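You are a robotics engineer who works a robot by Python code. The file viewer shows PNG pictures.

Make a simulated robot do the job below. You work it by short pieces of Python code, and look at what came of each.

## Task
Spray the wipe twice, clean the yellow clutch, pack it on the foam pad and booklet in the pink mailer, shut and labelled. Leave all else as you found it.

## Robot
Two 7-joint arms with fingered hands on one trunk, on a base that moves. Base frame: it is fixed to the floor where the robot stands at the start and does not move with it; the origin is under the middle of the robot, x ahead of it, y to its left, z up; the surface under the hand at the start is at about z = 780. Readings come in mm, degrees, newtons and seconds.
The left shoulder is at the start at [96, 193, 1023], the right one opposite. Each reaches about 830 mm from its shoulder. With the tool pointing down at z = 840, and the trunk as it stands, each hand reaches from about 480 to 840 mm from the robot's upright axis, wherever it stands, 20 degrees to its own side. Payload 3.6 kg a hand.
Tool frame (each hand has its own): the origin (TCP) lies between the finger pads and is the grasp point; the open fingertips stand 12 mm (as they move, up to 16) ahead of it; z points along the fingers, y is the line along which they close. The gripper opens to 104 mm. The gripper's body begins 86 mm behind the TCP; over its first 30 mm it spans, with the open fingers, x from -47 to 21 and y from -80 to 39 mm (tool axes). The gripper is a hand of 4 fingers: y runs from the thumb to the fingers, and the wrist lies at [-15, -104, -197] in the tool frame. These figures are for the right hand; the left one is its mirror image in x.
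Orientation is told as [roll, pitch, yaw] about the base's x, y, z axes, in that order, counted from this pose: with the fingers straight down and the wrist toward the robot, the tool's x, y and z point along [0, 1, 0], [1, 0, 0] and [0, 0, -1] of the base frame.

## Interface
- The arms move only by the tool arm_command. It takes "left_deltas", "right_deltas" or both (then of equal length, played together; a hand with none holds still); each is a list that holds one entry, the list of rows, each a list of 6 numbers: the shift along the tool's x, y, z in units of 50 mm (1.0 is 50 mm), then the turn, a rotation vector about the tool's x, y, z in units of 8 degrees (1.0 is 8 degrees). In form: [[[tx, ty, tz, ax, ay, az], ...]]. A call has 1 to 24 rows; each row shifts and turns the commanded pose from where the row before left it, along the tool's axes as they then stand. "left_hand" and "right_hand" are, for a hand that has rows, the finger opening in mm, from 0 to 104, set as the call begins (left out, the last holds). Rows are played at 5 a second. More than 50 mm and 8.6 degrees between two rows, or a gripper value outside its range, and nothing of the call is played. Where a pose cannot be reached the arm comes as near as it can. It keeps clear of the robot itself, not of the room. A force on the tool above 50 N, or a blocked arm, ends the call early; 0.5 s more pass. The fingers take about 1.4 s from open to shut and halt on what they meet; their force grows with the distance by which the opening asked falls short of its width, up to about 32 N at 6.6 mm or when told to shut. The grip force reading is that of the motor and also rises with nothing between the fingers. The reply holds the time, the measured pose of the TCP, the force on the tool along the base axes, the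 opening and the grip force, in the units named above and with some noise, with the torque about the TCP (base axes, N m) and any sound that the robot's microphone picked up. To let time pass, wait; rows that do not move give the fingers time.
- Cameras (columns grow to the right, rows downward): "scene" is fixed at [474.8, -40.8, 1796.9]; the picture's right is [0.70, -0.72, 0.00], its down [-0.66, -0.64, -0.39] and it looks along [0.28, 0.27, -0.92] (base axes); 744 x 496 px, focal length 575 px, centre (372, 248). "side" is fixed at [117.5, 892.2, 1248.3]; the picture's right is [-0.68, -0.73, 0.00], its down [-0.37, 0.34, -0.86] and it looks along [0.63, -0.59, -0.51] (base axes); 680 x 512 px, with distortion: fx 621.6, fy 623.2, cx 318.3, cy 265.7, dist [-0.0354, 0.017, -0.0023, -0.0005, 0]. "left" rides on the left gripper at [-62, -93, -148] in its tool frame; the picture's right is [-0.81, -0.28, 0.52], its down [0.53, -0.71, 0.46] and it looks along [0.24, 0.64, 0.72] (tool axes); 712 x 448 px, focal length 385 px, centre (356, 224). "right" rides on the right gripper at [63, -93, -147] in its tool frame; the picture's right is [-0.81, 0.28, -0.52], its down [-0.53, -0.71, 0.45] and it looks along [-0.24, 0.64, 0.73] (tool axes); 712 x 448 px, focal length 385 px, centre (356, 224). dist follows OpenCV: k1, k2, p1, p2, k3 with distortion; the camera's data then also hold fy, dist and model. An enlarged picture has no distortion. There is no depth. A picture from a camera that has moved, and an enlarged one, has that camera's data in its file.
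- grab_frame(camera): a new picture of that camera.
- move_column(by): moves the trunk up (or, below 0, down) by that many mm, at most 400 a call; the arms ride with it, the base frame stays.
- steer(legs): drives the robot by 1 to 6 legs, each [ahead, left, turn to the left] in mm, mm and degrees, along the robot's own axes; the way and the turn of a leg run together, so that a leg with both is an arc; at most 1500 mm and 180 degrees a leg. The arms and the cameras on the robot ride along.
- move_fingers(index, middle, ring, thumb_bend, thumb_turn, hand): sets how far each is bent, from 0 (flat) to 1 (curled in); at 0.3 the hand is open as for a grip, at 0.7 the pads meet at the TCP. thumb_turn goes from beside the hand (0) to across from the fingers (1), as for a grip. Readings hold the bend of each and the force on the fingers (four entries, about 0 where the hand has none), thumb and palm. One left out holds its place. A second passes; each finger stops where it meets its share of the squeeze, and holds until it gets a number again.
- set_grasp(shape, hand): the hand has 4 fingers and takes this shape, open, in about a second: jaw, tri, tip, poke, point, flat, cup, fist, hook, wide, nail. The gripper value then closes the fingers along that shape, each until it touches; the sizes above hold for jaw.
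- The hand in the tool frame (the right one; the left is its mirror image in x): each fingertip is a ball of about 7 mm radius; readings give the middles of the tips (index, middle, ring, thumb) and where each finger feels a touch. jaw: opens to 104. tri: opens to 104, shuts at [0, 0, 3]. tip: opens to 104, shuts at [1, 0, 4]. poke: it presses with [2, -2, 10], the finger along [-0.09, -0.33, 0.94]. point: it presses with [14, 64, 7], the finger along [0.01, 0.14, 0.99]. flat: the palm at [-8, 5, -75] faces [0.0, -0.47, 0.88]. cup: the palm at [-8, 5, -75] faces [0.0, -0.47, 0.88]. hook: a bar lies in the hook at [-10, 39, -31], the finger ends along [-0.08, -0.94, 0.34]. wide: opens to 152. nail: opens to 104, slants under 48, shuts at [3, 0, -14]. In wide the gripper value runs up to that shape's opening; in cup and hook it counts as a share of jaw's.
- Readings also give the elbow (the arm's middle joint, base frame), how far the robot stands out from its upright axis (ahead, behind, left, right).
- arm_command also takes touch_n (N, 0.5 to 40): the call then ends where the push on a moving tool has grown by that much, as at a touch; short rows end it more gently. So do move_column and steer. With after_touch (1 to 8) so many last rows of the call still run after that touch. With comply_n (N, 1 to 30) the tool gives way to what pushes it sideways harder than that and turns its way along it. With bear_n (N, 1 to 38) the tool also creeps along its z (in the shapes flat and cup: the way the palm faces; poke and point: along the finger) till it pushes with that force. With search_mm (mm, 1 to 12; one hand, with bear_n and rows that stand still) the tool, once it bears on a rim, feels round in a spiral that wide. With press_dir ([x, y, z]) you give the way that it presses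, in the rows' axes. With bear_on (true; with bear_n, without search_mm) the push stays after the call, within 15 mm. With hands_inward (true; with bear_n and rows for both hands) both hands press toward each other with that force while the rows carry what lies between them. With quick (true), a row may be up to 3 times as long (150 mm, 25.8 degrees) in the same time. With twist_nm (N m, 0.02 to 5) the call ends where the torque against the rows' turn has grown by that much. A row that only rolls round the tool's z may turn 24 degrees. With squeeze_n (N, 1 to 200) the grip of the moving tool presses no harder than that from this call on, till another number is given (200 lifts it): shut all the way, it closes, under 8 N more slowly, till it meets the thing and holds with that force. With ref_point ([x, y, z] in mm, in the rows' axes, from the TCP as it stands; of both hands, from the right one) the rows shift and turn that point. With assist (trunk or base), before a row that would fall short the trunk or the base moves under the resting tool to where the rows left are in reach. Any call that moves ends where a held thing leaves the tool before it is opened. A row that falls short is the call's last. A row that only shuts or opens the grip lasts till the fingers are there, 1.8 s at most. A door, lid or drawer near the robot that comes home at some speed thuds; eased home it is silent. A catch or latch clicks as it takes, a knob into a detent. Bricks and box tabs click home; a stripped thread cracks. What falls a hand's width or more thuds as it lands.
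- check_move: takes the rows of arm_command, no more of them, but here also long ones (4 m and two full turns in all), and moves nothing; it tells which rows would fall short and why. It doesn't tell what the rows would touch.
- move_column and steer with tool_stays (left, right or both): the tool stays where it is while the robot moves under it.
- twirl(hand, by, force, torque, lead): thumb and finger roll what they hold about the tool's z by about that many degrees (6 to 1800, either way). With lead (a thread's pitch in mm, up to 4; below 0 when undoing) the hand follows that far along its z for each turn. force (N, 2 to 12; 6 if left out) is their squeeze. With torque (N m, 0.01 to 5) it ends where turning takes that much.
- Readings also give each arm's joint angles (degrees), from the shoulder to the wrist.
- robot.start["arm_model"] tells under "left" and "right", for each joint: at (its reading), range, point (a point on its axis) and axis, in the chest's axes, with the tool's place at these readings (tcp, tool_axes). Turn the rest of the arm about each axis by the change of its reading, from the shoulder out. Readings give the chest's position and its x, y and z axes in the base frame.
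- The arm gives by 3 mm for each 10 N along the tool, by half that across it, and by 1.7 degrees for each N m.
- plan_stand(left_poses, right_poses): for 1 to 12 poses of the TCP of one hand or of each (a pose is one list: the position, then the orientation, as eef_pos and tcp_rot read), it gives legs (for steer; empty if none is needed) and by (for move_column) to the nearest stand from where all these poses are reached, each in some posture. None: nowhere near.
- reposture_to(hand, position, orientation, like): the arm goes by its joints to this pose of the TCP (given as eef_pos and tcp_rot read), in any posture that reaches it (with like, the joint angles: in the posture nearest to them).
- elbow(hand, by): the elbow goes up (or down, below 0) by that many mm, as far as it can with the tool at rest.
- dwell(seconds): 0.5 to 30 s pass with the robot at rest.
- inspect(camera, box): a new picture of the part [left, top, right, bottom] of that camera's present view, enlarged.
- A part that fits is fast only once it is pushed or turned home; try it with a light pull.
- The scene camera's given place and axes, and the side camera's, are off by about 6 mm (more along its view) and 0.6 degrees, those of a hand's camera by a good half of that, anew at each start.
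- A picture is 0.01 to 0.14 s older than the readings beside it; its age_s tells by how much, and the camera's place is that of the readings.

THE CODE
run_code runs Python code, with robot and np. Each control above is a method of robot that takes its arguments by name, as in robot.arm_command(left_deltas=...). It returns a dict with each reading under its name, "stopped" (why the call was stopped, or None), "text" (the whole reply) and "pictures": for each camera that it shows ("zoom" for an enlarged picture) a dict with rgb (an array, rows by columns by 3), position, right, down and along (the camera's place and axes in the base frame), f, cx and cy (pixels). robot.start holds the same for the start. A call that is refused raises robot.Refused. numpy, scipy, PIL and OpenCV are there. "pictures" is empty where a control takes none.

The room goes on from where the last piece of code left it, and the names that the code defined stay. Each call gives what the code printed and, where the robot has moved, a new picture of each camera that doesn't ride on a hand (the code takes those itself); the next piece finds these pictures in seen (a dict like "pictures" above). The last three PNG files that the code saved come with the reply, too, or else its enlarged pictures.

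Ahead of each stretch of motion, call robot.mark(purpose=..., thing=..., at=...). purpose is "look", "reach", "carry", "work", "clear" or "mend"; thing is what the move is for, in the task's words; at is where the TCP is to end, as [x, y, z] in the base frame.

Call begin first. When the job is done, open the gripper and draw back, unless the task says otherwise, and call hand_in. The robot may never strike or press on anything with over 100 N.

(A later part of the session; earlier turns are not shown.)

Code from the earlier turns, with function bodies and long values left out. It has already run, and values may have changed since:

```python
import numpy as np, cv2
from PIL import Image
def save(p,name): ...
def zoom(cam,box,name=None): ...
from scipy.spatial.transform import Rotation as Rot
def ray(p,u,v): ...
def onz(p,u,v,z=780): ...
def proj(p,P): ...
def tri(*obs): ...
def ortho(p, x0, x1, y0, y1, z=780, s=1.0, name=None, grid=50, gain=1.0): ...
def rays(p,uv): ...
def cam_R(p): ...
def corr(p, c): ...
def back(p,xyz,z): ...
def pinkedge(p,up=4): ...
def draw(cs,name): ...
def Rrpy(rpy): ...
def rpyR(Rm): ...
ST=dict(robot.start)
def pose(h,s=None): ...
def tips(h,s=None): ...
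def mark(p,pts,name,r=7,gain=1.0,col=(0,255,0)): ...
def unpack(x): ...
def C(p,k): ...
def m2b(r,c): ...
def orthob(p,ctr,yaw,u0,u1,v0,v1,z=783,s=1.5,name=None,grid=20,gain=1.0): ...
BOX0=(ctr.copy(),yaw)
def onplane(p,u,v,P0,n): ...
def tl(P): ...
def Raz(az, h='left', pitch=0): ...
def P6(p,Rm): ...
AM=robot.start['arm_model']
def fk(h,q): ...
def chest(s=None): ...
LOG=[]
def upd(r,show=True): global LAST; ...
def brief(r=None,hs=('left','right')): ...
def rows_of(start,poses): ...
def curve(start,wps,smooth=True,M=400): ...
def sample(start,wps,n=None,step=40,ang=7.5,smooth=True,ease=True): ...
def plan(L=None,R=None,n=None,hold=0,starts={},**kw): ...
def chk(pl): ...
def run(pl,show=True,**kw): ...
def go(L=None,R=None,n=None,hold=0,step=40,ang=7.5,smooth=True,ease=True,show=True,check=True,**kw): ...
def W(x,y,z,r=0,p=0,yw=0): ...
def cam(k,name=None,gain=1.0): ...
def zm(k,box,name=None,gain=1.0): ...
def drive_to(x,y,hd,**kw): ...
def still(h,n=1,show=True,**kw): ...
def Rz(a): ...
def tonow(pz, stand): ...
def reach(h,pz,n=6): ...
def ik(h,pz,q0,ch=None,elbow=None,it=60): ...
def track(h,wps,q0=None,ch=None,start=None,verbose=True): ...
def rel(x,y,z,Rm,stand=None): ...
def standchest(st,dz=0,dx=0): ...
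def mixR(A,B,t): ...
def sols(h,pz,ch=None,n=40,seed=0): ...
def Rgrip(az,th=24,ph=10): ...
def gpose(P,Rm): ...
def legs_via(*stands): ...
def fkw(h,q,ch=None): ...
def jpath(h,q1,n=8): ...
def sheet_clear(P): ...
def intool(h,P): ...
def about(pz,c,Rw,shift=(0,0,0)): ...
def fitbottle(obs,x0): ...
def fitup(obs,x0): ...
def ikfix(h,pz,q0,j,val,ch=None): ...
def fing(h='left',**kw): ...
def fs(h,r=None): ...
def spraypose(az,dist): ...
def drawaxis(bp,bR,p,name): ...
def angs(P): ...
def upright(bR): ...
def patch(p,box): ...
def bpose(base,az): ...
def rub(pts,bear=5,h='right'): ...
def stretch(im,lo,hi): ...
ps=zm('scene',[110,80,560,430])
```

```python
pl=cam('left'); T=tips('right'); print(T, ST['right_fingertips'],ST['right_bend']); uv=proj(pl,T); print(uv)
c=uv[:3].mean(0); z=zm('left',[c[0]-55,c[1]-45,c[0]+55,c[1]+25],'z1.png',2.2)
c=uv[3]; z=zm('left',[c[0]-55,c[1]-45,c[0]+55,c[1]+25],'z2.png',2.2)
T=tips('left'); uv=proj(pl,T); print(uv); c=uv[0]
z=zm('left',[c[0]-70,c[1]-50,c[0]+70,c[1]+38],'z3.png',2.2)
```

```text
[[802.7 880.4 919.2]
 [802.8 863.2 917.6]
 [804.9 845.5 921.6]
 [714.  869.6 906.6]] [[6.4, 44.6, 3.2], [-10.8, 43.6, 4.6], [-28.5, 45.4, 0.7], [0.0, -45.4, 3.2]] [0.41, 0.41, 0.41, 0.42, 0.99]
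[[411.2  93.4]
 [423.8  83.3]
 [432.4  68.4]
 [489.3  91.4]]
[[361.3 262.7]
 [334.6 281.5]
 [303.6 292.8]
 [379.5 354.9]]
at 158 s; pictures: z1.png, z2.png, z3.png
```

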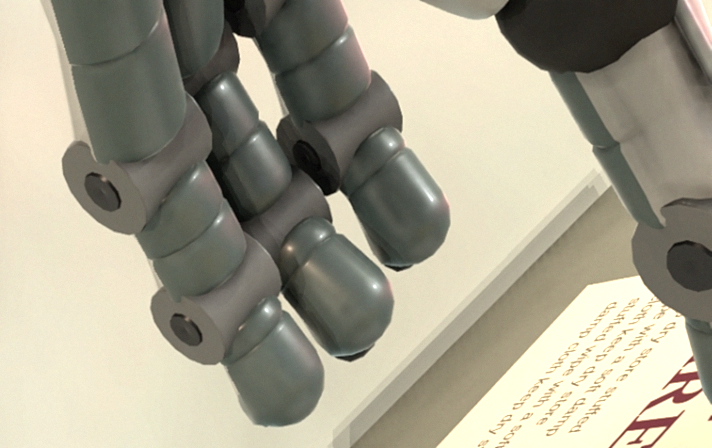

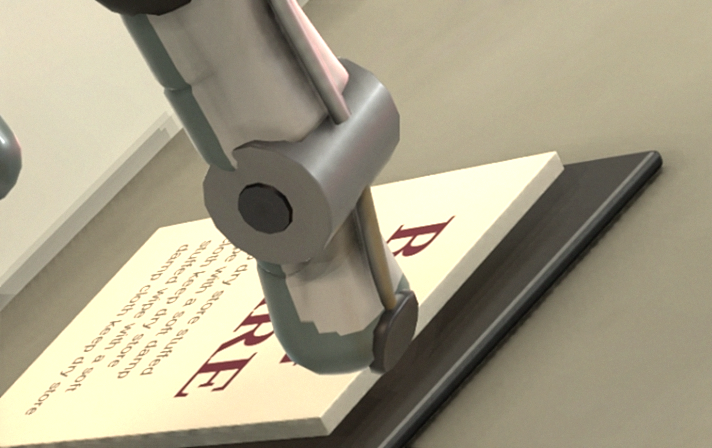

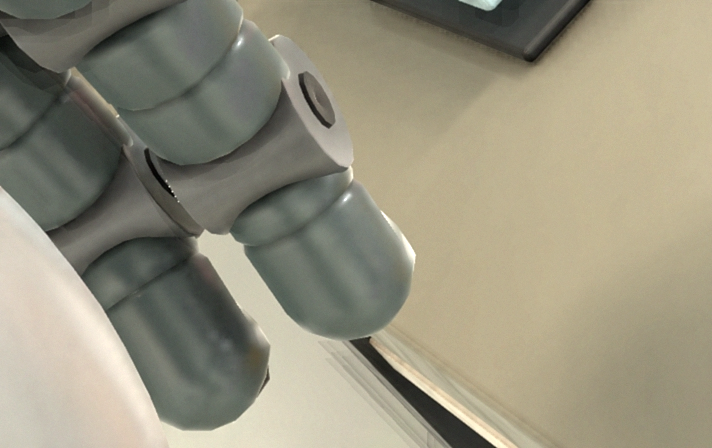

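```python
def Bx(box,u,v,z): 
    return Rz(box[1])@np.array([u,v,0.])+np.array([box[0][0],box[0][1],z])
def inbox(box,P):
    return (np.asarray(P,float)-np.array([box[0][0],box[0][1],0]))@Rz(box[1])
def BR(box,r,p,y): return Rz(box[1])@Rrpy([r,p,y])
def BW(box,u,v,z,r=0,p=0,y=0): return (Bx(box,u,v,z),BR(box,r,p,y))
def thumb_t(w): return np.array([0,-(w/2+8),3.2])
def fing_t(w,h='right',i=1):
    s=1 if h=='right' else -1
    return np.array([[6.3*s,w/2+7.3,3.4],[-10.8*s,w/2+6.6,4.5],[-28*s,w/2+8,0.5]])[i]
def at_tip(P,Rm,t): return (np.asarray(P,float)-Rm@t,Rm)
def frontpose(box,th,pitch,w=36,r=70,v=100,yaw=-15,off=10):
    a=np.radians(th); u=-89-r*np.cos(a)-off*np.sin(a); z=783+r*np.sin(a)-off*np.cos(a)
    return at_tip(Bx(box,u,v,z),BR(box,0,pitch,yaw),thumb_t(w))
BOX1=(np.array([506.,410.]),0.)
Lw=[frontpose(BOX0,-8,-60),frontpose(BOX0,30,-50),frontpose(BOX0,70,-30),frontpose(BOX0,115,-8),BW(BOX0,-89,100,848,0,-8,0),BW(BOX1,-89,100,848,0,-8,0),BW(BOX1,-108,100,836,0,-24,0),BW(BOX1,-10,45,795,0,0,-30)]
Rw=[BW(BOX0,10,-45,795,0,0,25),BW(BOX0,60,-120,930,0,0,25),BW(BOX1,290,-160,880,0,-5,0),BW(BOX1,230,-160,990,0,-20,0),BW(BOX1,-10,-160,1010,0,-30,0)]
for st in [(10,200,16),(30,230,20),(40,200,25),(0,260,16)]:
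    print('stand',st); ch=standchest(st)
    for h,wp in(('left',Lw),('right',Rw)):
        q=np.array(ST[h+'_joint angles']); p0,R0,_=fkw(h,q,ch); cur=(p0,R0)
        for w_ in wp:
            q,pts=track(h,[w_],q0=q,ch=ch,start=cur,verbose=False); cur=w_
            p_,R_,_=fkw(h,q,ch)
            print(' ',h,np.round(q),'err',round(np.linalg.norm(p_-w_[0]),1),'el',np.round(pts[3]),'wr',np.round(pts[5]))
```

```text
stand (10, 200, 16)
  left [ 74.  50. -92. 134. -62. -73.  98.] err 0.0 el [118. 661. 846.] wr [226. 397. 796.]
  left [ 83.  51. -85. 144. -36. -76.  84.] err 7.0 el [141. 671. 872.] wr [241. 399. 875.]
  left [101.  47. -73. 141.  13. -81.  73.] err 0.0 el [197. 672. 929.] wr [304. 408. 980.]
  left [113.  38. -70. 116.  46. -80.  58.] err 0.0 el [249. 647. 968.] wr [ 418.  423. 1038.]
  left [112.  36. -72. 126.  40. -98.  78.] err 0.0 el [256. 639. 961.] wr [ 374.  383. 1029.]
  left [106.  73. -65. 140.  54. -69.  54.] err 0.0 el [ 77. 722. 991.] wr [ 286.  525. 1029.]
  left [ 93.  86. -69. 144.  21. -52.  71.] err 51.2 el [   8.  722. 1003.] wr [239. 551. 968.]
  left [109.  53. -74. 113.  73. -60.  14.] err 0.0 el [180. 691. 967.] wr [413. 520. 992.]
  right [ 122.   39.  -89.   95. -115.   58. -142.] err 0.0 el [ 454.  -52. 1001.] wr [570. 213. 992.]
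  right [ 134.   39.  -82.   76.  -96.   67. -166.] err 0.0 el [ 451.  -55. 1059.] wr [ 639.  154. 1127.]
  right [ 132.   23.  -91.   57. -120.   67. -124.] err 0.0 el [ 467.   34. 1049.] wr [ 675.  235. 1067.]
  right [ 143.   33.  -92.   88. -131.   78. -106.] err 0.0 el [ 452.  -26. 1097.] wr [ 570.  235. 1140.]
  right [ 154.   32.  -89.  138. -124.  115.  -70.] err 0.5 el [ 433.  -24. 1151.] wr [ 307.  235. 1129.]
stand (30, 230, 20)
  left [ 73.  42. -93. 134. -63. -74.  91.] err 0.0 el [128. 669. 817.] wr [226. 397. 796.]
  left [ 80.  40. -86. 144. -38. -80.  77.] err 6.8 el [158. 674. 836.] wr [241. 399. 875.]
  left [ 95.  35. -70. 141.   9. -89.  68.] err 0.0 el [224. 671. 888.] wr [304. 408. 980.]
  left [106.  27. -63. 117.  40. -90.  56.] err 0.0 el [273. 649. 931.] wr [ 418.  423. 1038.]
  left [ 104.   24.  -66.  126.   33. -107.   74.] err 0.0 el [281. 635. 921.] wr [ 374.  383. 1029.]
  left [ 95.  60. -53. 143.  50. -81.  55.] err 0.0 el [113. 742. 945.] wr [ 286.  525. 1029.]
  left [ 78.  75. -54. 144.  21. -63.  67.] err 84.7 el [ 29. 749. 956.] wr [253. 566. 959.]
  left [101.  44. -65. 116.  66. -69.  17.] err 0.0 el [200. 705. 928.] wr [413. 520. 992.]
  right [ 122.   52.  -90.  106. -117.   58. -139.] err 0.0 el [ 466.  -57. 1005.] wr [570. 213. 992.]
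  right [ 135.   53.  -83.   89.  -95.   68. -163.] err 0.0 el [ 462.  -63. 1056.] wr [ 639.  154. 1127.]
  right [ 132.   38.  -91.   74. -122.   71. -119.] err 0.0 el [ 491.   13. 1047.] wr [ 675.  235. 1067.]
  right [ 142.   46.  -90.  100. -132.   83. -106.] err 0.0 el [ 471.  -32. 1087.] wr [ 570.  235. 1140.]
  right [ 162.   41.  -92.  144. -116.  115.  -65.] err 17.1 el [ 445.  -17. 1168.] wr [ 322.  244. 1140.]
stand (40, 200, 25)
  left [ 72.  44. -91. 134. -63. -66.  94.] err 0.0 el [ 90. 652. 822.] wr [226. 397. 796.]
  left [ 80.  43. -84. 144. -35. -73.  78.] err 2.3 el [122. 661. 844.] wr [238. 399. 877.]
  left [ 98.  36. -72. 140.  12. -82.  68.] err 0.0 el [194. 664. 902.] wr [304. 408. 980.]
  left [110.  27. -68. 115.  44. -83.  55.] err 0.0 el [250. 641. 949.] wr [ 418.  423. 1038.]
  left [ 109.   25.  -70.  125.   37. -101.   74.] err 0.0 el [256. 632. 940.] wr [ 374.  383. 1029.]
  left [102.  61. -61. 139.  53. -74.  51.] err 0.0 el [ 83. 720. 962.] wr [ 286.  525. 1029.]
  left [ 86.  74. -61. 144.  25. -56.  63.] err 47.6 el [  6. 720. 962.] wr [239. 549. 966.]
  left [107.  42. -72. 112.  71. -64.  13.] err 0.0 el [181. 688. 948.] wr [413. 520. 992.]
  right [ 122.   55.  -90.  110. -120.   60. -133.] err 0.0 el [ 492.  -66. 1007.] wr [570. 213. 992.]
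  right [ 136.   58.  -83.   94.  -98.   69. -158.] err 0.0 el [ 484.  -79. 1055.] wr [ 639.  154. 1127.]
  right [ 132.   43.  -91.   80. -124.   75. -114.] err 0.0 el [ 513.   -4. 1046.] wr [ 675.  235. 1067.]
  right [ 142.   49.  -89.  104. -133.   88. -103.] err 0.0 el [ 497.  -39. 1084.] wr [ 570.  235. 1140.]
  right [ 169.   38.  -98.  144. -109.  115.  -57.] err 16.6 el [ 460.   -2. 1197.] wr [ 320.  245. 1140.]
stand (0, 260, 16)
  left [ 74.  37. -92. 131. -61. -78.  90.] err 0.0 el [147. 675. 810.] wr [226. 397. 796.]
  left [ 80.  36. -84. 141. -37. -84.  76.] err 0.0 el [176. 677. 829.] wr [237. 398. 878.]
  left [ 94.  31. -68. 137.   7. -92.  66.] err 0.0 el [235. 670. 878.] wr [304. 408. 980.]
  left [104.  24. -60. 112.  37. -92.  55.] err 0.0 el [278. 647. 919.] wr [ 418.  423. 1038.]
  left [ 102.   20.  -63.  121.   29. -110.   72.] err 0.0 el [284. 630. 908.] wr [ 374.  383. 1029.]
  left [ 91.  54. -49. 142.  47. -88.  56.] err 0.0 el [140. 751. 922.] wr [ 286.  525. 1029.]
  left [ 75.  67. -50. 144.  19. -73.  65.] err 72.9 el [ 63. 767. 921.] wr [257. 556. 958.]
  left [ 98.  40. -60. 114.  62. -72.  19.] err 0.0 el [210. 711. 915.] wr [413. 520. 992.]
  right [ 122.   48.  -88.   97. -111.   55. -149.] err 0.0 el [ 425.  -38. 1003.] wr [570. 213. 992.]
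  right [ 134.   46.  -82.   76.  -92.   67. -172.] err 1.0 el [ 428.  -30. 1057.] wr [ 639.  154. 1127.]
  right [ 132.   31.  -91.   60. -118.   65. -128.] err 0.0 el [ 453.   50. 1048.] wr [ 675.  235. 1067.]
  right [ 143.   42.  -92.   91. -130.   75. -111.] err 0.0 el [ 429.  -13. 1090.] wr [ 570.  235. 1140.]
  right [ 152.   46.  -86.  144. -126.  112.  -78.] err 6.3 el [ 407.  -37. 1125.] wr [ 313.  237. 1132.]
at 158 s; pictures: none, as the robot has not moved
```

```python
def simul(st,dz,hw,q0=None,dx=0):
    ch=standchest(st,dz,dx); out={}
    for h,wp in hw.items():
        q=np.array((q0 or {}).get(h,ST[h+'_joint angles']),float); p0,R0,_=fkw(h,q,ch); cur=(p0,R0)
        for w_ in wp:
            q,pts=track(h,[w_],q0=q,ch=ch,start=cur,verbose=False); cur=w_
            p_,R_,_=fkw(h,q,ch)
            print(' ',h,np.round(q),'err',round(np.linalg.norm(p_-w_[0]),1),'el',np.round(pts[3]),'wr',np.round(pts[5]))
        out[h]=q
    return out
Lw=[frontpose(BOX0,-8,-55),frontpose(BOX0,30,-48),frontpose(BOX0,70,-28),frontpose(BOX0,115,-5),BW(BOX0,-89,100,848,0,5,0),BW(BOX1,-89,100,848,0,5,0),BW(BOX1,-108,100,836,0,-8,0),BW(BOX1,-10,45,795,0,0,-30)]
for st,dz in [((0,180,16),110),((-30,200,16),100),((-20,180,20),150)]:
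    print(st,dz); simul(st,dz,{'left':Lw,'right':Rw})
for l in LOG:
    pass
print([(l['time'],l['chest position'],l['robot x, y, heading']) for l in LOG[::12] if 'chest position' in l])
```

```text
(0, 180, 16) 110
  left [ 67.  47. -90. 115. -69. -66. 112.] err 0.0 el [ 93. 625. 930.] wr [230. 397. 814.]
  left [ 72.  51. -86. 128. -50. -64.  98.] err 0.0 el [100. 642. 954.] wr [240. 398. 885.]
  left [ 90.  49. -81. 130.  -3. -66.  78.] err 0.0 el [ 154.  652. 1000.] wr [309. 408. 985.]
  left [106.  40. -80. 108.  39. -67.  59.] err 0.0 el [ 224.  629. 1045.] wr [ 428.  424. 1043.]
  left [106.  37. -79. 112.  43. -84.  73.] err 0.0 el [ 234.  620. 1042.] wr [ 417.  395. 1054.]
  left [103.  67. -78. 125.  53. -64.  48.] err 0.0 el [  97.  695. 1077.] wr [ 330.  525. 1054.]
  left [ 93.  76. -80. 134.  29. -51.  61.] err 0.0 el [  45.  700. 1078.] wr [ 267.  525. 1017.]
  left [106.  52. -88. 103.  68. -42.  10.] err 0.0 el [ 171.  665. 1055.] wr [413. 520. 992.]
  right [ 113.   32.  -96.   84. -124.   45. -139.] err 0.0 el [ 445.  -38. 1065.] wr [570. 213. 992.]
  right [ 126.   37.  -90.   75. -100.   54. -163.] err 0.0 el [ 447.  -63. 1129.] wr [ 639.  154. 1127.]
  right [ 123.   16.  -96.   46. -124.   56. -120.] err 0.0 el [ 456.   49. 1106.] wr [ 675.  235. 1067.]
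  right [ 134.   30.  -99.   87. -140.   72.  -96.] err 0.0 el [ 453.  -29. 1163.] wr [ 570.  235. 1140.]
  right [ 141.   26. -104.  139. -142.  115.  -60.] err 3.2 el [ 450.   -7. 1198.] wr [ 307.  235. 1129.]
(-30, 200, 16) 100
  left [ 67.  42. -86. 113. -65. -63. 107.] err 0.0 el [ 81. 628. 907.] wr [230. 397. 814.]
  left [ 73.  45. -82. 125. -45. -64.  92.] err 0.0 el [ 93. 644. 929.] wr [240. 398. 885.]
  left [ 90.  43. -77. 125.   0. -68.  74.] err 0.0 el [151. 651. 978.] wr [309. 408. 985.]
  left [105.  33. -76. 101.  39. -69.  55.] err 0.0 el [ 219.  623. 1026.] wr [ 428.  424. 1043.]
  left [105.  30. -75. 105.  42. -87.  69.] err 0.0 el [ 228.  613. 1023.] wr [ 417.  395. 1054.]
  left [100.  59. -72. 121.  53. -69.  47.] err 0.0 el [ 101.  702. 1049.] wr [ 330.  525. 1054.]
  left [ 91.  68. -73. 131.  32. -58.  58.] err 0.0 el [  49.  713. 1045.] wr [ 267.  525. 1017.]
  left [103.  45. -81.  98.  67. -47.   8.] err 0.0 el [ 166.  667. 1030.] wr [413. 520. 992.]
  right [ 114.   33.  -94.   78. -117.   44. -149.] err 0.0 el [ 415.  -23. 1059.] wr [570. 213. 992.]
  right [ 126.   35.  -88.   66.  -95.   55. -172.] err 0.9 el [ 419.  -34. 1120.] wr [ 639.  154. 1127.]
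  right [ 123.   11.  -95.   30. -116.   51. -133.] err 0.0 el [ 423.   95. 1098.] wr [ 675.  235. 1067.]
  right [ 136.   31. -101.   81. -137.   66. -100.] err 0.0 el [ 422.  -12. 1161.] wr [ 570.  235. 1140.]
  right [ 140.   34. -102.  138. -145.  111.  -68.] err 0.0 el [ 415.  -28. 1181.] wr [ 307.  235. 1129.]
(-20, 180, 20) 150
  left [ 63.  38. -84. 102. -75. -56. 116.] err 0.0 el [ 56. 594. 937.] wr [230. 397. 814.]
  left [ 66.  42. -80. 115. -54. -55.  98.] err 0.0 el [ 61. 614. 957.] wr [240. 398. 885.]
  left [ 85.  40. -79. 118.  -7. -59.  74.] err 0.0 el [ 124.  630. 1004.] wr [309. 408. 985.]
  left [102.  30. -80.  96.  36. -61.  54.] err 0.0 el [ 204.  606. 1058.] wr [ 428.  424. 1043.]
  left [101.  28. -79. 100.  38. -79.  68.] err 0.0 el [ 210.  598. 1053.] wr [ 417.  395. 1054.]
  left [ 99.  56. -79. 115.  49. -62.  45.] err 0.0 el [  89.  682. 1085.] wr [ 330.  525. 1054.]
  left [ 89.  64. -78. 124.  26. -50.  58.] err 0.0 el [  37.  690. 1076.] wr [ 267.  525. 1017.]
  left [105.  41. -91.  90.  70. -38.   4.] err 0.0 el [ 165.  645. 1076.] wr [413. 520. 992.]
  right [ 110.   35.  -97.   78. -124.   39. -141.] err 0.0 el [ 434.  -23. 1091.] wr [570. 213. 992.]
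  right [ 123.   41.  -93.   72.  -99.   48. -166.] err 0.0 el [ 438.  -52. 1155.] wr [ 639.  154. 1127.]
  right [ 119.   18.  -98.   39. -122.   50. -122.] err 0.0 el [ 444.   71. 1127.] wr [ 675.  235. 1067.]
  right [ 131.   35. -103.   85. -144.   68.  -93.] err 0.0 el [ 444.  -22. 1186.] wr [ 570.  235. 1140.]
  right [ 133.   33. -107.  138. -153.  115.  -62.] err 2.9 el [ 446.  -10. 1195.] wr [ 307.  235. 1129.]
[(6.8, [193.4, 715.7, 1034.6], [115.5, 714.0, 0.1]), (42.9, [286.5, -238.1, 1037.8], [221.3, -193.4, -33.6]), (61.0, [285.6, -238.5, 1037.1], [221.3, -193.4, -33.6]), (80.0, [191.1, -41.3, 1037.1], [118.2, -9.9, -25.1]), (92.4, [190.4, -41.3, 1035.7], [118.2, -10.0, -25.1]), (113.4, [291.5, -239.4, 1033.2], [225.7, -196.8, -34.1]), (154.6, [159.8, 793.1, 1034.9], [77.8, 790.3, -0.7])]
at 158 s; pictures: none, as the robot has not moved
```

```python
robot.mark(purpose='reach',thing='pink mailer',at=[640,292,795])
r=upd(robot.move_column(by=110))
r=upd(robot.steer(legs=[drive_to(0,180,16)]))
pl=cam('left','l.png'); pr=cam('right','r.png')
```

```text
t 160.6 stopped None base [77.8, 790.4, -0.7] chest [139.5, 795.0, 1137.2]
  left [604.3, 1059.3, 1045.4] [-0.2, -19.5, -24.9] F [-0.9, -0.8, 0.4] w 30.0 g 0.0 ff [0.1, 0.0, 0.0, 0.0, 0.1, 0.0] q [81.2, 80.3, -32.4, 120.7, 79.9, -53.9, 16.1] el [234.3, 1293.1, 1102.6]
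  right [760.9, 873.6, 1025.1] [-0.2, -8.2, 2.9] F [-0.3, -0.6, 0.3] w 74.4 g 0.1 ff [0.1, 0.0, 0.1, 0.0, 0.1, 0.0] q [132.3, 1.5, -93.0, 62.4, -118.4, 69.7, -116.5] el [462.5, 618.7, 1187.4]
  extra {'stops so far': 1}
t 166.4 stopped None base [2.0, 178.1, 16.2] chest [58.9, 197.4, 1136.1]
  left [426.7, 587.0, 1044.3] [-0.1, -19.4, -8.2] F [0.4, -0.2, 0.1] w 30.0 g 0.0 ff [0.0, 0.0, 0.0, 0.0, 0.1, 0.0] q [81.3, 80.3, -32.5, 120.6, 79.9, -53.8, 16.1] el [4.1, 697.8, 1099.7]
  right [629.0, 453.2, 1027.0] [0.2, -7.9, 19.6] F [-0.3, 0.3, -0.2] w 74.4 g 0.1 ff [0.0, 0.1, 0.0, 0.1, 0.0, 0.1] q [132.3, 1.5, -92.7, 62.1, -118.1, 69.7, -116.7] el [420.3, 123.1, 1187.9]
  extra {'stops so far': 1}
at 166 s; pictures: scene, side, l.png, r.png
```

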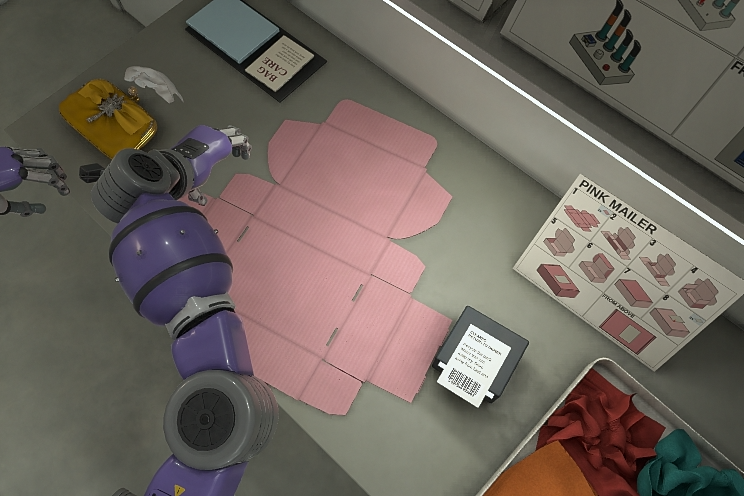

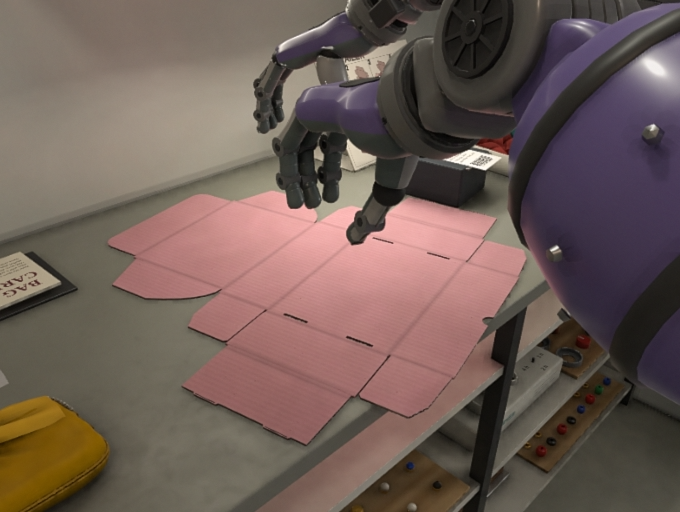

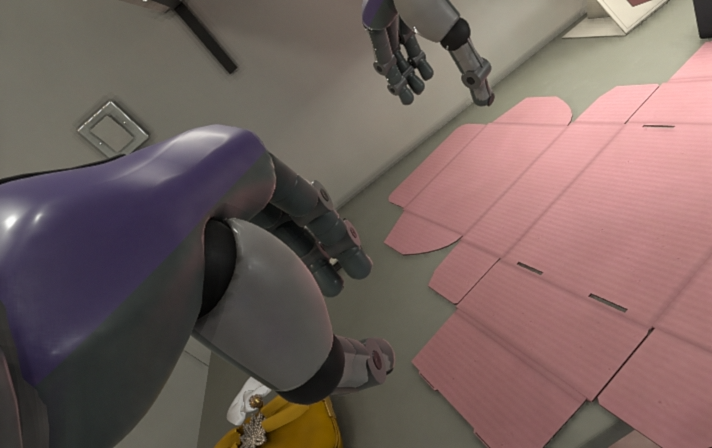

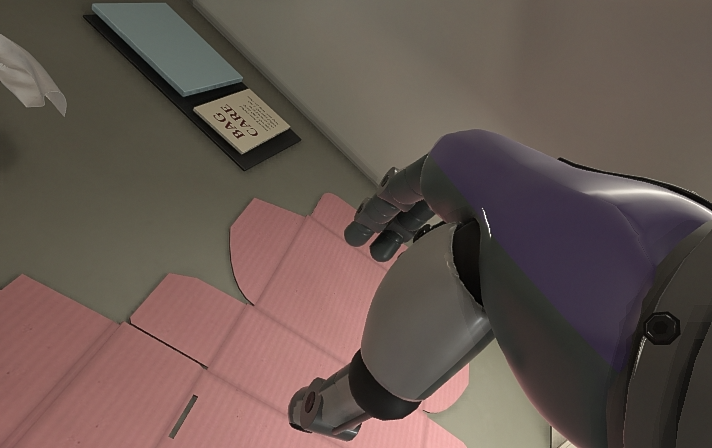

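```python
def Rax(a,deg): return Rot.from_rotvec(np.array(a,float)*np.radians(deg)).as_matrix()
def Tm(R_=np.eye(3),t=(0,0,0)):
    M=np.eye(4); M[:3,:3]=R_; M[:3,3]=t; return M
def Hn(p,a,deg):
    R_=Rax(a,deg); p=np.array(p,float); return Tm(R_,p-R_@p)
ANG0=dict(f=0,b=0,efl=0,efr=0,ebl=0,ebr=0,lid=0,dl=0,dr=0,tuck=0,l1=0,l2=0,l3=0,r1=0,r2=0,r3=0,pitch=0,roll=0,dz=0)
def frames(box,A):
    A={**ANG0,**A}; B=Tm(Rz(box[1]),[box[0][0],box[0][1],783+A['dz']])@Tm(Rax([0,-1,0],A['pitch'])@Rax([1,0,0],A['roll'])); F={'base':B}
    F['f']=B@Hn([-89,0,0],[0,1,0],A['f']); F['b']=B@Hn([89,0,0],[0,-1,0],A['b']); F['lid']=F['b']@Hn([172,0,0],[0,-1,0],A['lid']); F['tuck']=F['lid']@Hn([346,0,0],[0,-1,0],A['tuck'])
    for k,s in(('l',1),('r',-1)):
        F['ef'+k]=F['f']@Hn([0,130*s,0],[s,0,0],A['ef'+k]); F['eb'+k]=F['b']@Hn([0,130*s,0],[s,0,0],A['eb'+k]); F['d'+k]=F['lid']@Hn([0,121*s,0],[s,0,0],A['d'+k])
        F[k+'1']=B@Hn([0,133*s,0],[s,0,0],A[k+'1']); F[k+'2']=F[k+'1']@Hn([0,216*s,0],[s,0,0],A[k+'2']); F[k+'3']=F[k+'2']@Hn([0,223*s,0],[s,0,0],A[k+'3'])
    return F
POLY={'base':[(-89,-133),(-89,133),(89,133),(89,-133)],'f':[(-89,-130),(-89,130),(-172,130),(-172,-130)],'b':[(89,-130),(89,130),(172,130),(172,-130)],
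 'lid':[(172,-121),(172,121),(346,121),(346,-121)],'tuck':[(346,-117),(346,117),(405,117),(418,111),(423,98),(423,-98),(418,-111),(405,-117)]}
for k,s in(('l',1),('r',-1)):
    POLY['ef'+k]=[(-92,130*s),(-92,214*s),(-154,214*s),(-165,190*s),(-170,130*s)]; POLY['eb'+k]=[(92,130*s),(92,214*s),(154,214*s),(165,190*s),(170,130*s)]
    POLY['d'+k]=[(175,121*s),(179,139*s),(192,158*s),(215,177*s),(247,195*s),(313,195*s),(339,121*s)]
    POLY[k+'1']=[(-89,133*s),(-89,216*s),(89,216*s),(89,133*s)]; POLY[k+'2']=[(-86,216*s),(-86,223*s),(86,223*s),(86,216*s)]; POLY[k+'3']=[(-86,223*s),(-84,304*s),(84,304*s),(86,223*s)]
def ppt(F,k,u,v,w=0): return (F[k]@np.array([u,v,w,1.]))[:3]
def polys(box,A):
    F=frames(box,A); return {k:np.array([ppt(F,k,u,v) for u,v in P]) for k,P in POLY.items()}
def over(p,box,A,name=None,gain=1.0,only=None,pts=None):
    im=np.clip(np.asarray(p['rgb']).astype(float)*gain,0,255).astype(np.uint8).copy()
    for k,P in polys(box,A).items():
        if only and k not in only: continue
        for i in range(len(P)):
            S=np.linspace(P[i],P[(i+1)%len(P)],12); ok=((S-p['position'])@p['along'])>20; uv=proj(p,S)
            for j in range(11):
                if ok[j] and ok[j+1] and abs(uv[j:j+2]).max()<4000: cv2.line(im,tuple(np.round(uv[j]*8).astype(int)),tuple(np.round(uv[j+1]*8).astype(int)),(0,255,0),1,cv2.LINE_AA,3)
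    q=dict(p); q['rgb']=im
    if pts is not None: im=mark(q,pts,None,col=(255,255,0))
    if name: Image.fromarray(im).save(name)
    return im
z=zm('side',[180,180,560,460]); over(z,BOX0,{},'z1.png')
z=zm('side',[350,300,530,440],'z2.png',1.2)
over(cam('left'),BOX0,{},'l.png');
```

```text
at 166 s; pictures: z1.png, z2.png, l.png
```

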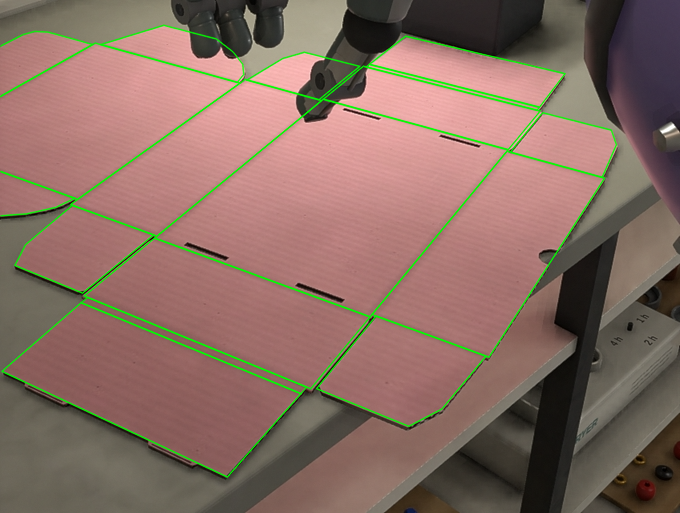

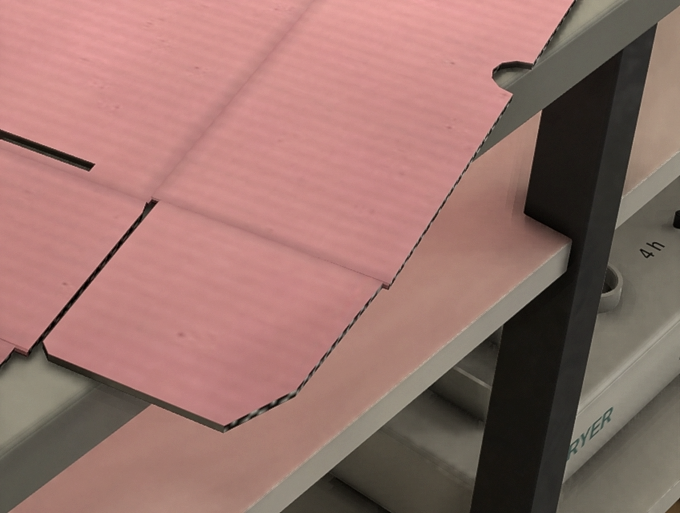

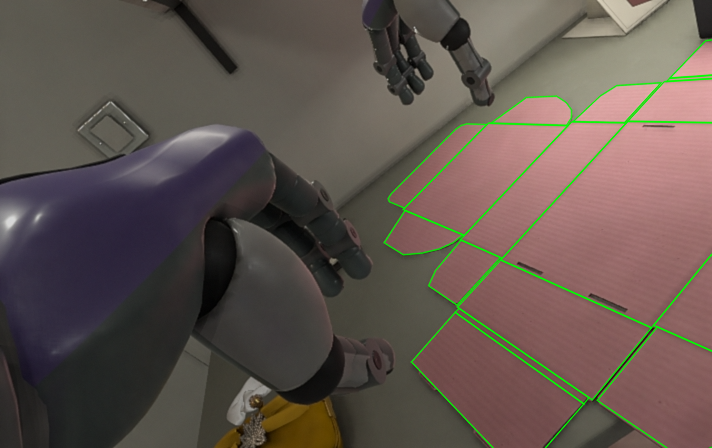

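```python
def thumbpose(box,u,v,z,r,p,y,w): return at_tip(Bx(box,u,v,z),BR(box,r,p,y),thumb_t(w))
Lw=[thumbpose(BOX0,-212,150,880,0,-45,-18,40),thumbpose(BOX0,-200,106,785,0,-57,-15,40),thumbpose(BOX0,-184,100,764,0,-58,-15,40),thumbpose(BOX0,-160,100,763,0,-58,-15,40)]
Rw=[BW(BOX0,18,-20,880,0,0,20),BW(BOX0,10,-45,801,0,0,25)]
pl_=plan(Lw,Rw,step=32); chk(pl_)
S=sample(pose('left'),Lw,step=32)
for s in S: print(np.round(inbox(BOX0,s[0]+s[1]@thumb_t(40))),np.round(inbox(BOX0,s[0]+s[1]@fing_t(40,'left',2))))
track('left',Lw);track('right',Rw);
```

```text
13 rows: left hand would fall short: row 4, 5, 6, 7, 8, 9, 10 (row 4: joint 4 at its end (1 is at the shoulder); short by 11.0 mm and 1.0 degrees; another posture of the arm reaches the last pose; with assist the robot looks for a place from which the rows are in reach)
left fingertips at the last pose, as now bent (base frame): [[465.0, 379.0, 806.0], [465.0, 396.0, 806.0], [462.0, 412.0, 809.0], [440.0, 385.0, 768.0]]
right fingertips at the last pose, as now bent (base frame): [[670.0, 325.0, 796.0], [681.0, 312.0, 796.0], [693.0, 300.0, 799.0], [606.0, 261.0, 797.0]]
[-147.  293. 1024.] [ -89.  298. 1046.]
[-162.  269. 1008.] [-106.  275. 1033.]
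[-176.  245.  989.] [-121.  253. 1018.]
[-188.  222.  969.] [-134.  231. 1001.]
[-197.  200.  947.] [-146.  211.  981.]
[-205.  179.  922.] [-156.  192.  959.]
[-210.  160.  896.] [-164.  174.  936.]
[-213.  143.  868.] [-170.  158.  910.]
[-212.  127.  839.] [-172.  144.  883.]
[-207.  113.  809.] [-170.  132.  856.]
[-197.  105.  779.] [-163.  124.  827.]
[-173.   99.  763.] [-139.  119.  812.]
[-160.  100.  763.] [-126.  120.  812.]
left q [ 36.1  40.5 -56.4 113.  -80.6 -45.  107.9] err 0.0 0.0 elbow [  8.4 574.7 874.9] wrist [225.4 396.6 804.3]
right q [ 112.1   29.7  -99.6   79.1 -117.8   42.9 -141.9] err 0.0 0.0 elbow [ 434.2  -30.6 1076.5] wrist [570.4 212.6 998.2]
at 166 s; pictures: scene, side
```

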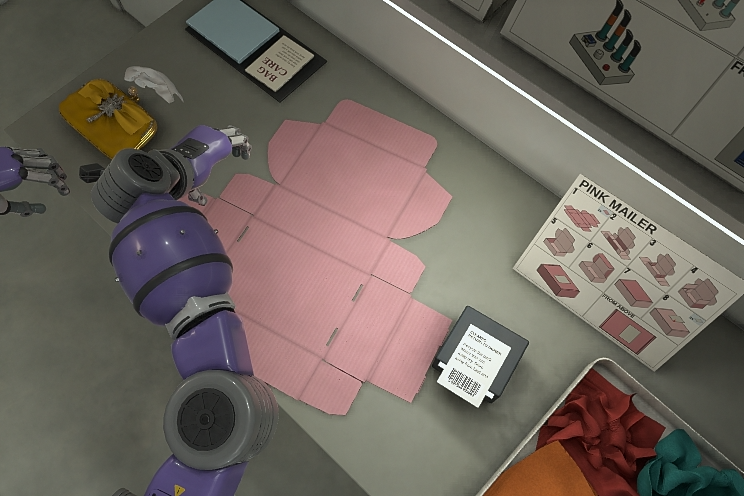

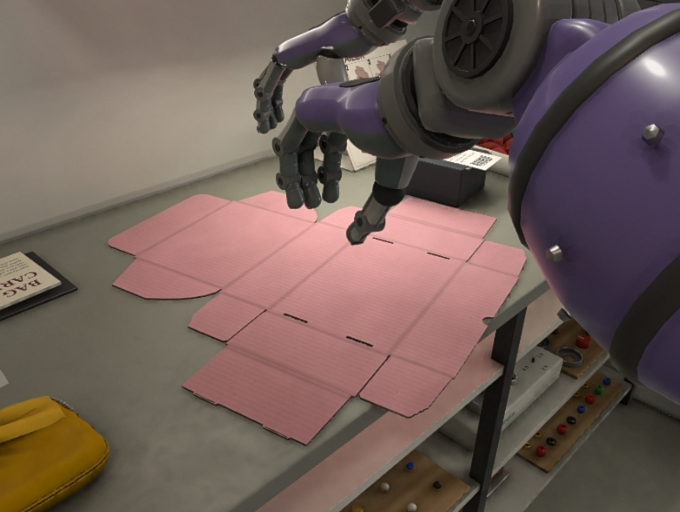

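```python
Lw=[thumbpose(BOX0,-160,190,920,0,-28,-20,40),thumbpose(BOX0,-188,122,825,0,-45,-17,40),thumbpose(BOX0,-196,104,780,0,-56,-15,40),thumbpose(BOX0,-183,100,764,0,-58,-15,40),thumbpose(BOX0,-160,100,763,0,-58,-15,40)]
S=sample(pose('left'),Lw,step=28)
for s in S[-7:]: print(np.round(inbox(BOX0,s[0]+s[1]@thumb_t(40))),np.round(inbox(BOX0,s[0]+s[1]@fing_t(40,'left',2))))
robot.mark(purpose='reach',thing='pink mailer front wall',at=[float(x) for x in Lw[-1][0]])
r=go(Lw,Rw,step=28,left_hand=40,right_hand=20)
r=still('right',3,bear_n=12,bear_on=True)
print(inbox(BOX0,tips('left')),inbox(BOX0,tips('right')))
over(cam('left'),BOX0,{},'l.png',pts=tips('left')); over(cam('right'),BOX0,{},'r.png');
```

```text
[-175.  149.  868.] [-126.  162.  904.]
[-182.  134.  846.] [-135.  148.  885.]
[-188.  121.  823.] [-145.  137.  865.]
[-195.  109.  799.] [-155.  127.  844.]
[-193.  103.  773.] [-158.  123.  821.]
[-170.   99.  763.] [-137.  119.  812.]
[-160.  100.  763.] [-126.  120.  812.]
t 169.7 stopped None base [2.0, 177.9, 16.2] chest [59.3, 197.5, 1136.0]
  left [450.0, 386.2, 789.8] [0.1, -58.0, 0.9] F [0.4, -0.4, -1.2] w 39.6 g 0.1 ff [0.0, 0.0, 0.0, 0.0, 0.0, 0.0] q [23.5, 30.6, -38.2, 112.9, -87.2, -29.6, 105.1] el [-29.8, 520.3, 849.8]
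  right [640.2, 292.1, 799.9] [-0.1, 0.1, 40.9] F [-0.5, 0.0, -0.9] w 19.7 g 0.0 ff [0.0, 0.0, 0.1, 0.0, 0.1, 0.0] q [111.7, 29.6, -99.1, 78.8, -117.8, 43.2, -142.4] el [433.3, -34.2, 1075.5]
  extra {"left joints allow a turn about the tool's z of": [130.0, -70.0], "right joints allow a turn about the tool's z of": [100.0, -10.0], 'stops so far': 1}
t 170.5 stopped None base [2.0, 177.9, 16.2] chest [58.3, 197.9, 1137.0]
  left [449.5, 383.4, 789.2] [0.1, -58.0, 0.8] F [0.7, 0.0, 0.3] w 39.6 g 0.0 ff [0.0, 0.0, 0.0, 0.0, 0.0, 0.1] q [23.4, 30.7, -38.3, 113.0, -87.2, -29.7, 104.9] el [-29.8, 520.3, 849.8]
  right [641.1, 292.5, 794.5] [0.0, 0.0, 40.9] F [-1.2, -1.3, 12.0] w 20.3 g 0.0 ff [2.0, 0.0, 0.1, 0.0, 10.1, 0.0] q [111.0, 29.3, -99.1, 77.9, -118.2, 42.5, -142.5] el [432.7, -30.0, 1070.2]
  extra {'left_mean force': [-0.1, 0.17, 0.07], 'right_mean force': [-0.2, -0.67, 4.44], 'right_still pressing with': 12, 'right_touch': [[9.7, 17.2, 11.5], None, None, [4.1, -21.7, 11.8]], "right joints allow a turn about the tool's z of": [100.0, -10.0], 'stops so far': 1}
[[-132.6   84.1  809.9]
 [-126.8  100.   810.8]
 [-125.6  116.5  813.1]
 [-158.9   98.1  764.4]] [[ 24.2 -32.6 790.2]
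 [ 32.1 -47.9 790.4]
 [ 39.9 -63.2 792.9]
 [ -4.8 -52.7 791.4]]
at 171 s; pictures: scene, side, l.png, r.png
```

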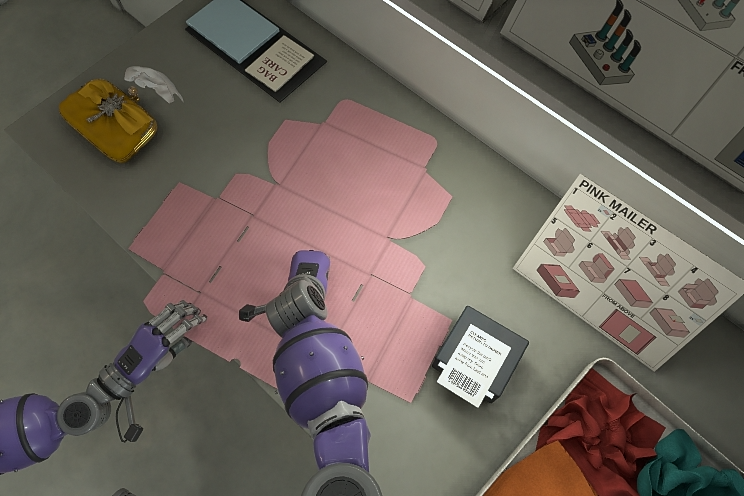

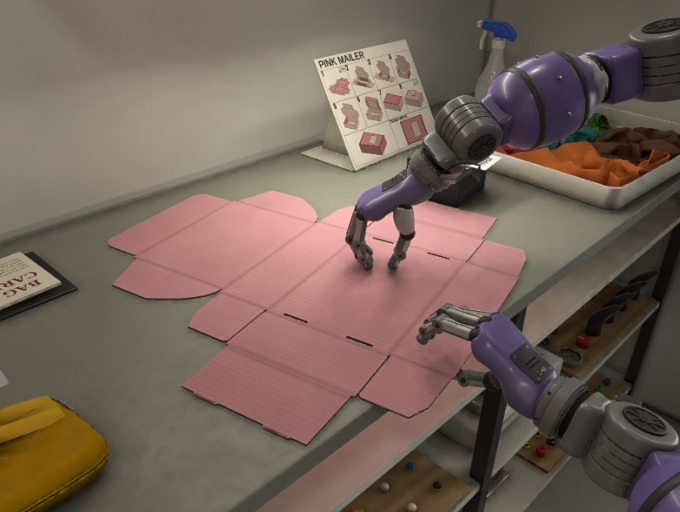

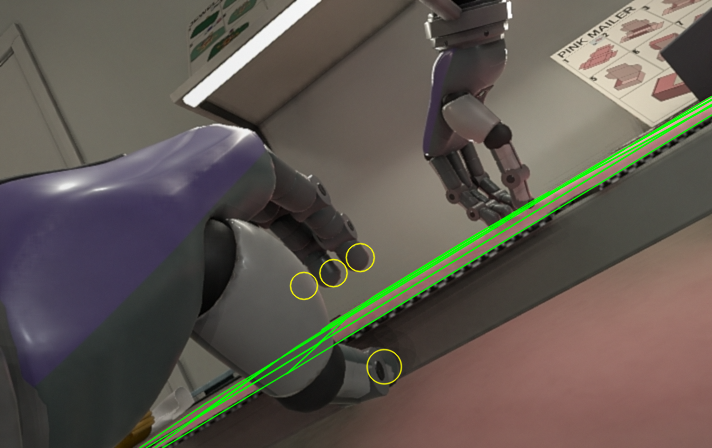

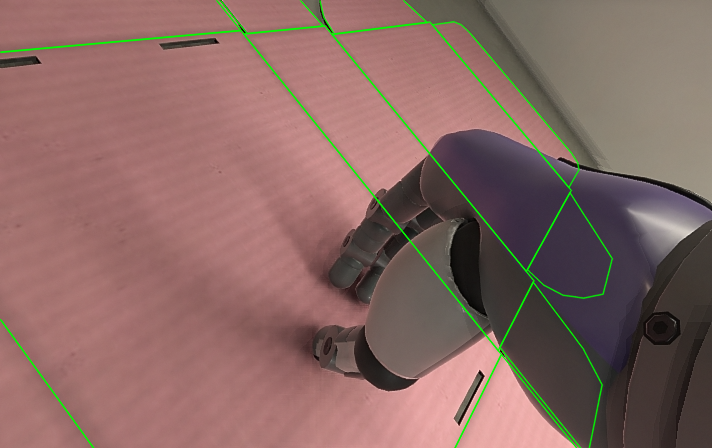

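```python
def fp(th,w=40,box=None): 
    return frontpose(box or BOX0,th,np.interp(th,[-8,30,70,115,130],[-58,-47,-28,-6,-2]),w=w)
robot.mark(purpose='work',thing='pink mailer front wall',at=[float(x) for x in fp(110)[0]])
r=go(L=[fp(t) for t in (5,20,35,50)],hold=3,step=22)
F=np.array(r['left_mean force']); print('F box',F@Rz(BOX0[1]), inbox(BOX0,tips('left'))[3])
z=zm('side',[300,240,560,440]); over(z,BOX0,{'f':52},'z1.png');
```

```text
t 172.6 stopped None base [2.0, 177.9, 16.2] chest [58.6, 198.4, 1136.8]
  left [473.3, 391.8, 848.3] [-0.1, -37.5, 1.0] F [-1.3, 0.8, -4.5] w 39.6 g 0.1 ff [0.0, 0.0, 0.0, 0.1, 4.8, 0.0] q [45.1, 39.1, -45.0, 129.5, -17.2, -53.8, 56.0] el [50.0, 583.0, 883.4]
  right [640.8, 292.8, 795.7] [0.1, -0.1, 40.9] F [0.5, 0.8, 12.1] w 17.7 g 0.1 ff [6.0, 0.1, 0.0, 0.0, 6.4, 0.0] q [111.1, 29.3, -99.0, 77.9, -118.0, 42.4, -142.6] el [436.4, -28.8, 1074.3]
  extra {'left_mean force': [-1.67, 1.03, -4.94], 'left_touch': [None, None, None, [0.8, -21.7, 1.7]], 'right_mean force': [-0.35, 0.07, 12.68], 'right_still pressing with': 12, 'right_touch': [[9.5, 17.9, 13.0], None, None, [2.8, -21.1, 11.8]], "left joints allow a turn about the tool's z of": [80.0, -100.0], 'stops so far': 1}
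F box [-1.3  1.4 -4.9] [-141.4  101.1  829.7]
at 173 s; pictures: scene, side, z1.png
```

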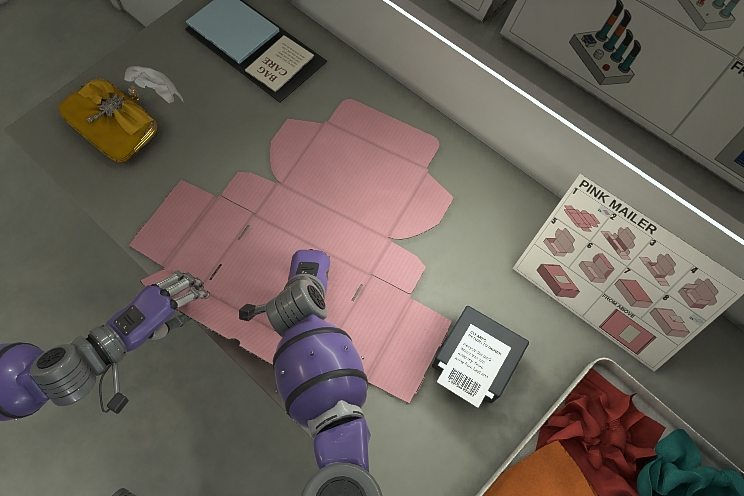

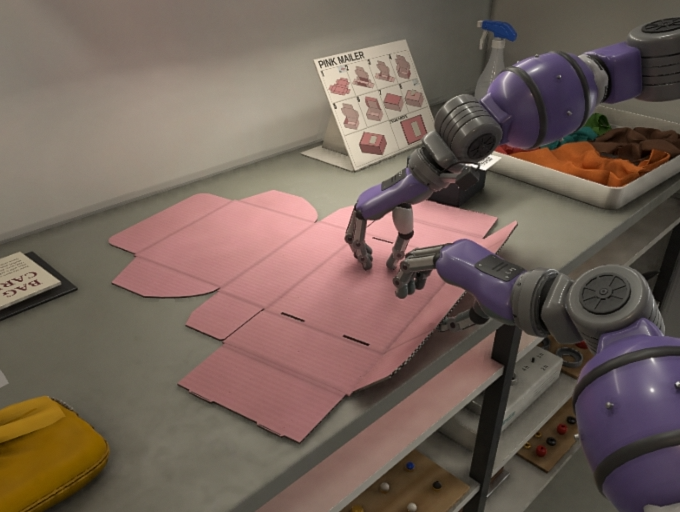

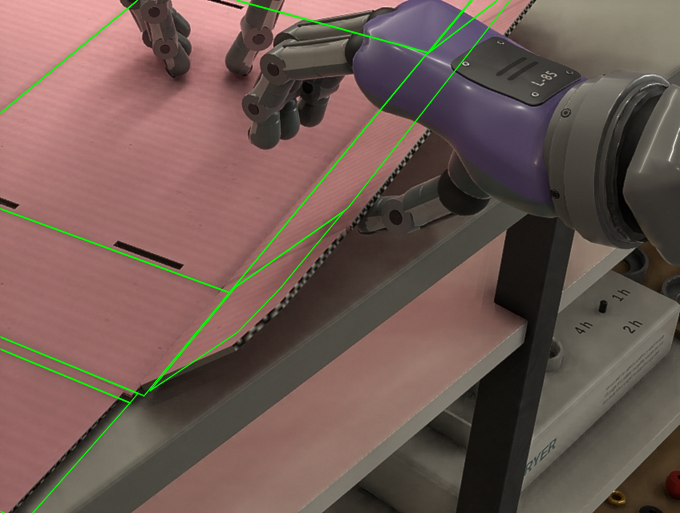

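```python
zs=zm('side',[90,170,540,460]); over(zs,BOX0,{'f':45},'z1.png')
zc=zm('scene',[110,150,470,430]); over(zc,BOX0,{'f':45},'z2.png')
pl=cam('left','l.png')
```

```text
at 173 s; pictures: z1.png, z2.png, l.png
```

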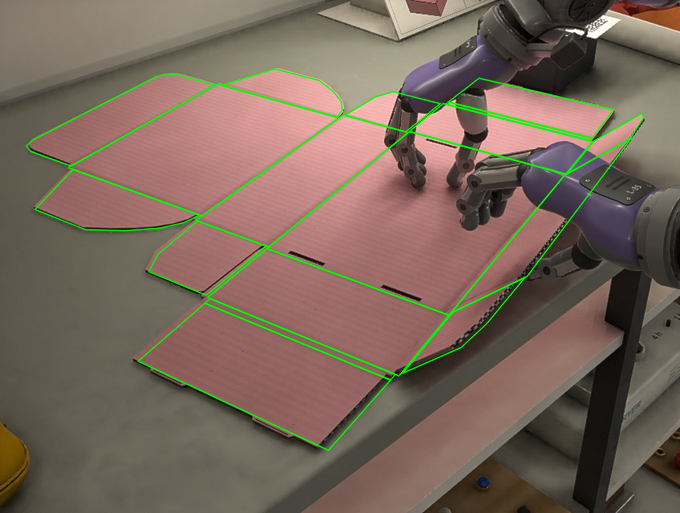

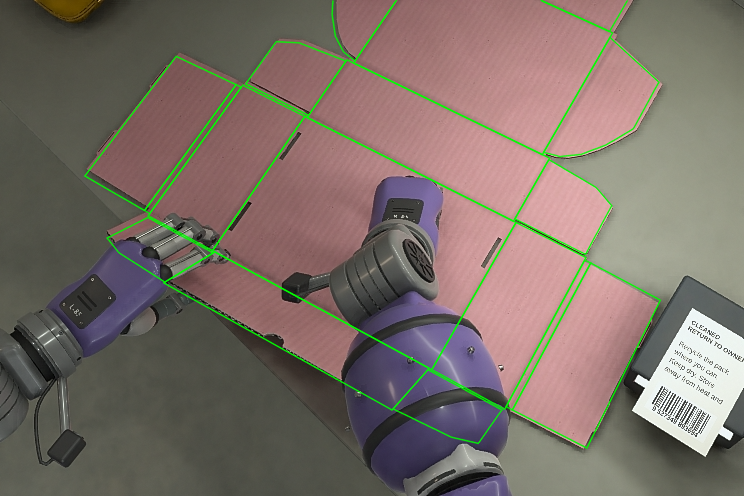

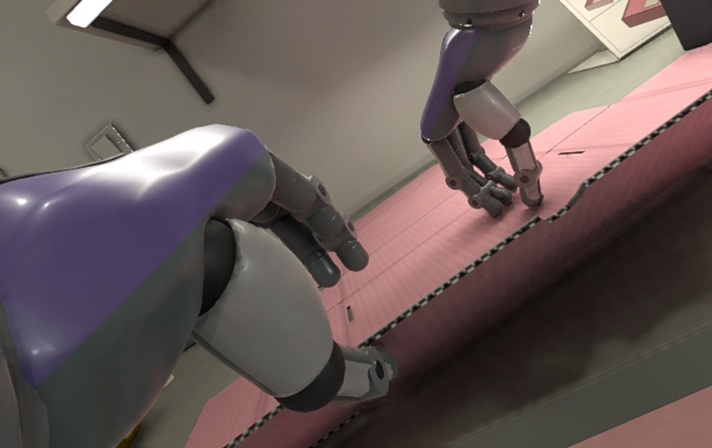

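```python
r=still('right',2,bear_n=24,bear_on=True)
r=go(L=[fp(t) for t in (65,80,95,110)],hold=3,step=22)
F=np.array(r['left_mean force']); print('F box',F@Rz(BOX0[1]), inbox(BOX0,tips('left'))[3])
zs=zm('side',[90,170,540,460]); over(zs,BOX0,{'f':108},'z1.png')
zc=zm('scene',[110,150,470,430]); over(zc,BOX0,{'f':108},'z2.png')
pl=cam('left','l.png')
```

```text
t 173.5 stopped None base [2.0, 177.9, 16.2] chest [58.3, 197.2, 1136.1]
  left [471.5, 390.6, 848.6] [-0.1, -37.5, 1.0] F [-1.2, 1.5, -5.1] w 39.2 g 0.0 ff [0.0, 0.1, 0.0, 0.0, 4.3, 0.1] q [45.2, 39.1, -45.0, 129.4, -17.1, -53.8, 56.0] el [52.8, 583.1, 883.9]
  right [640.4, 293.5, 795.2] [0.1, 0.1, 41.0] F [-1.8, 0.2, 22.7] w 20.6 g 0.3 ff [0.5, 0.0, 0.0, 0.1, 22.1, 0.0] q [110.9, 28.9, -99.0, 77.2, -117.6, 42.4, -143.1] el [434.3, -25.2, 1072.2]
  extra {'left_mean force': [-1.48, 0.91, -4.83], 'left_touch': [None, None, None, [1.1, -22.3, 2.3]], 'right_mean force': [-1.6, -0.47, 18.48], 'right_still pressing with': 24, 'right_touch': [[9.7, 16.8, 12.1], None, None, [3.0, -20.2, 12.3]], "right joints allow a turn about the tool's z of": [100.0, -10.0], 'stops so far': 1}
t 175.4 stopped None base [2.0, 177.9, 16.2] chest [58.1, 196.9, 1135.9]
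  left [545.9, 408.5, 863.5] [0.2, -8.9, 0.8] F [-4.3, -1.4, -0.5] w 40.4 g 0.1 ff [0.1, 0.0, 0.0, 0.1, 3.3, 0.0] q [76.1, 29.7, -47.1, 107.6, 27.1, -77.3, 37.4] el [189.1, 579.1, 943.5]
  right [640.5, 293.1, 795.2] [0.0, 0.1, 41.0] F [-0.4, -1.3, 23.5] w 20.8 g 0.0 ff [3.7, 0.0, 0.0, 0.1, 19.2, 0.0] q [110.9, 28.9, -99.0, 77.2, -117.6, 42.4, -143.2] el [434.3, -25.2, 1072.2]
  extra {'left_mean force': [-3.2, -1.1, -1.22], 'left_touch': [None, None, None, [1.2, -22.1, 4.0]], 'right_mean force': [-0.48, -1.13, 23.61], 'right_still pressing with': 24, 'right_touch': [[9.8, 18.3, 12.0], None, None, [3.1, -20.2, 11.7]], "left joints allow a turn about the tool's z of": [180.0, -60.0], 'stops so far': 1}
F box [-3.4 -0.2 -1.2] [-73.3  99.  856.6]
at 175 s; pictures: scene, side, z1.png, z2.png, l.png
```

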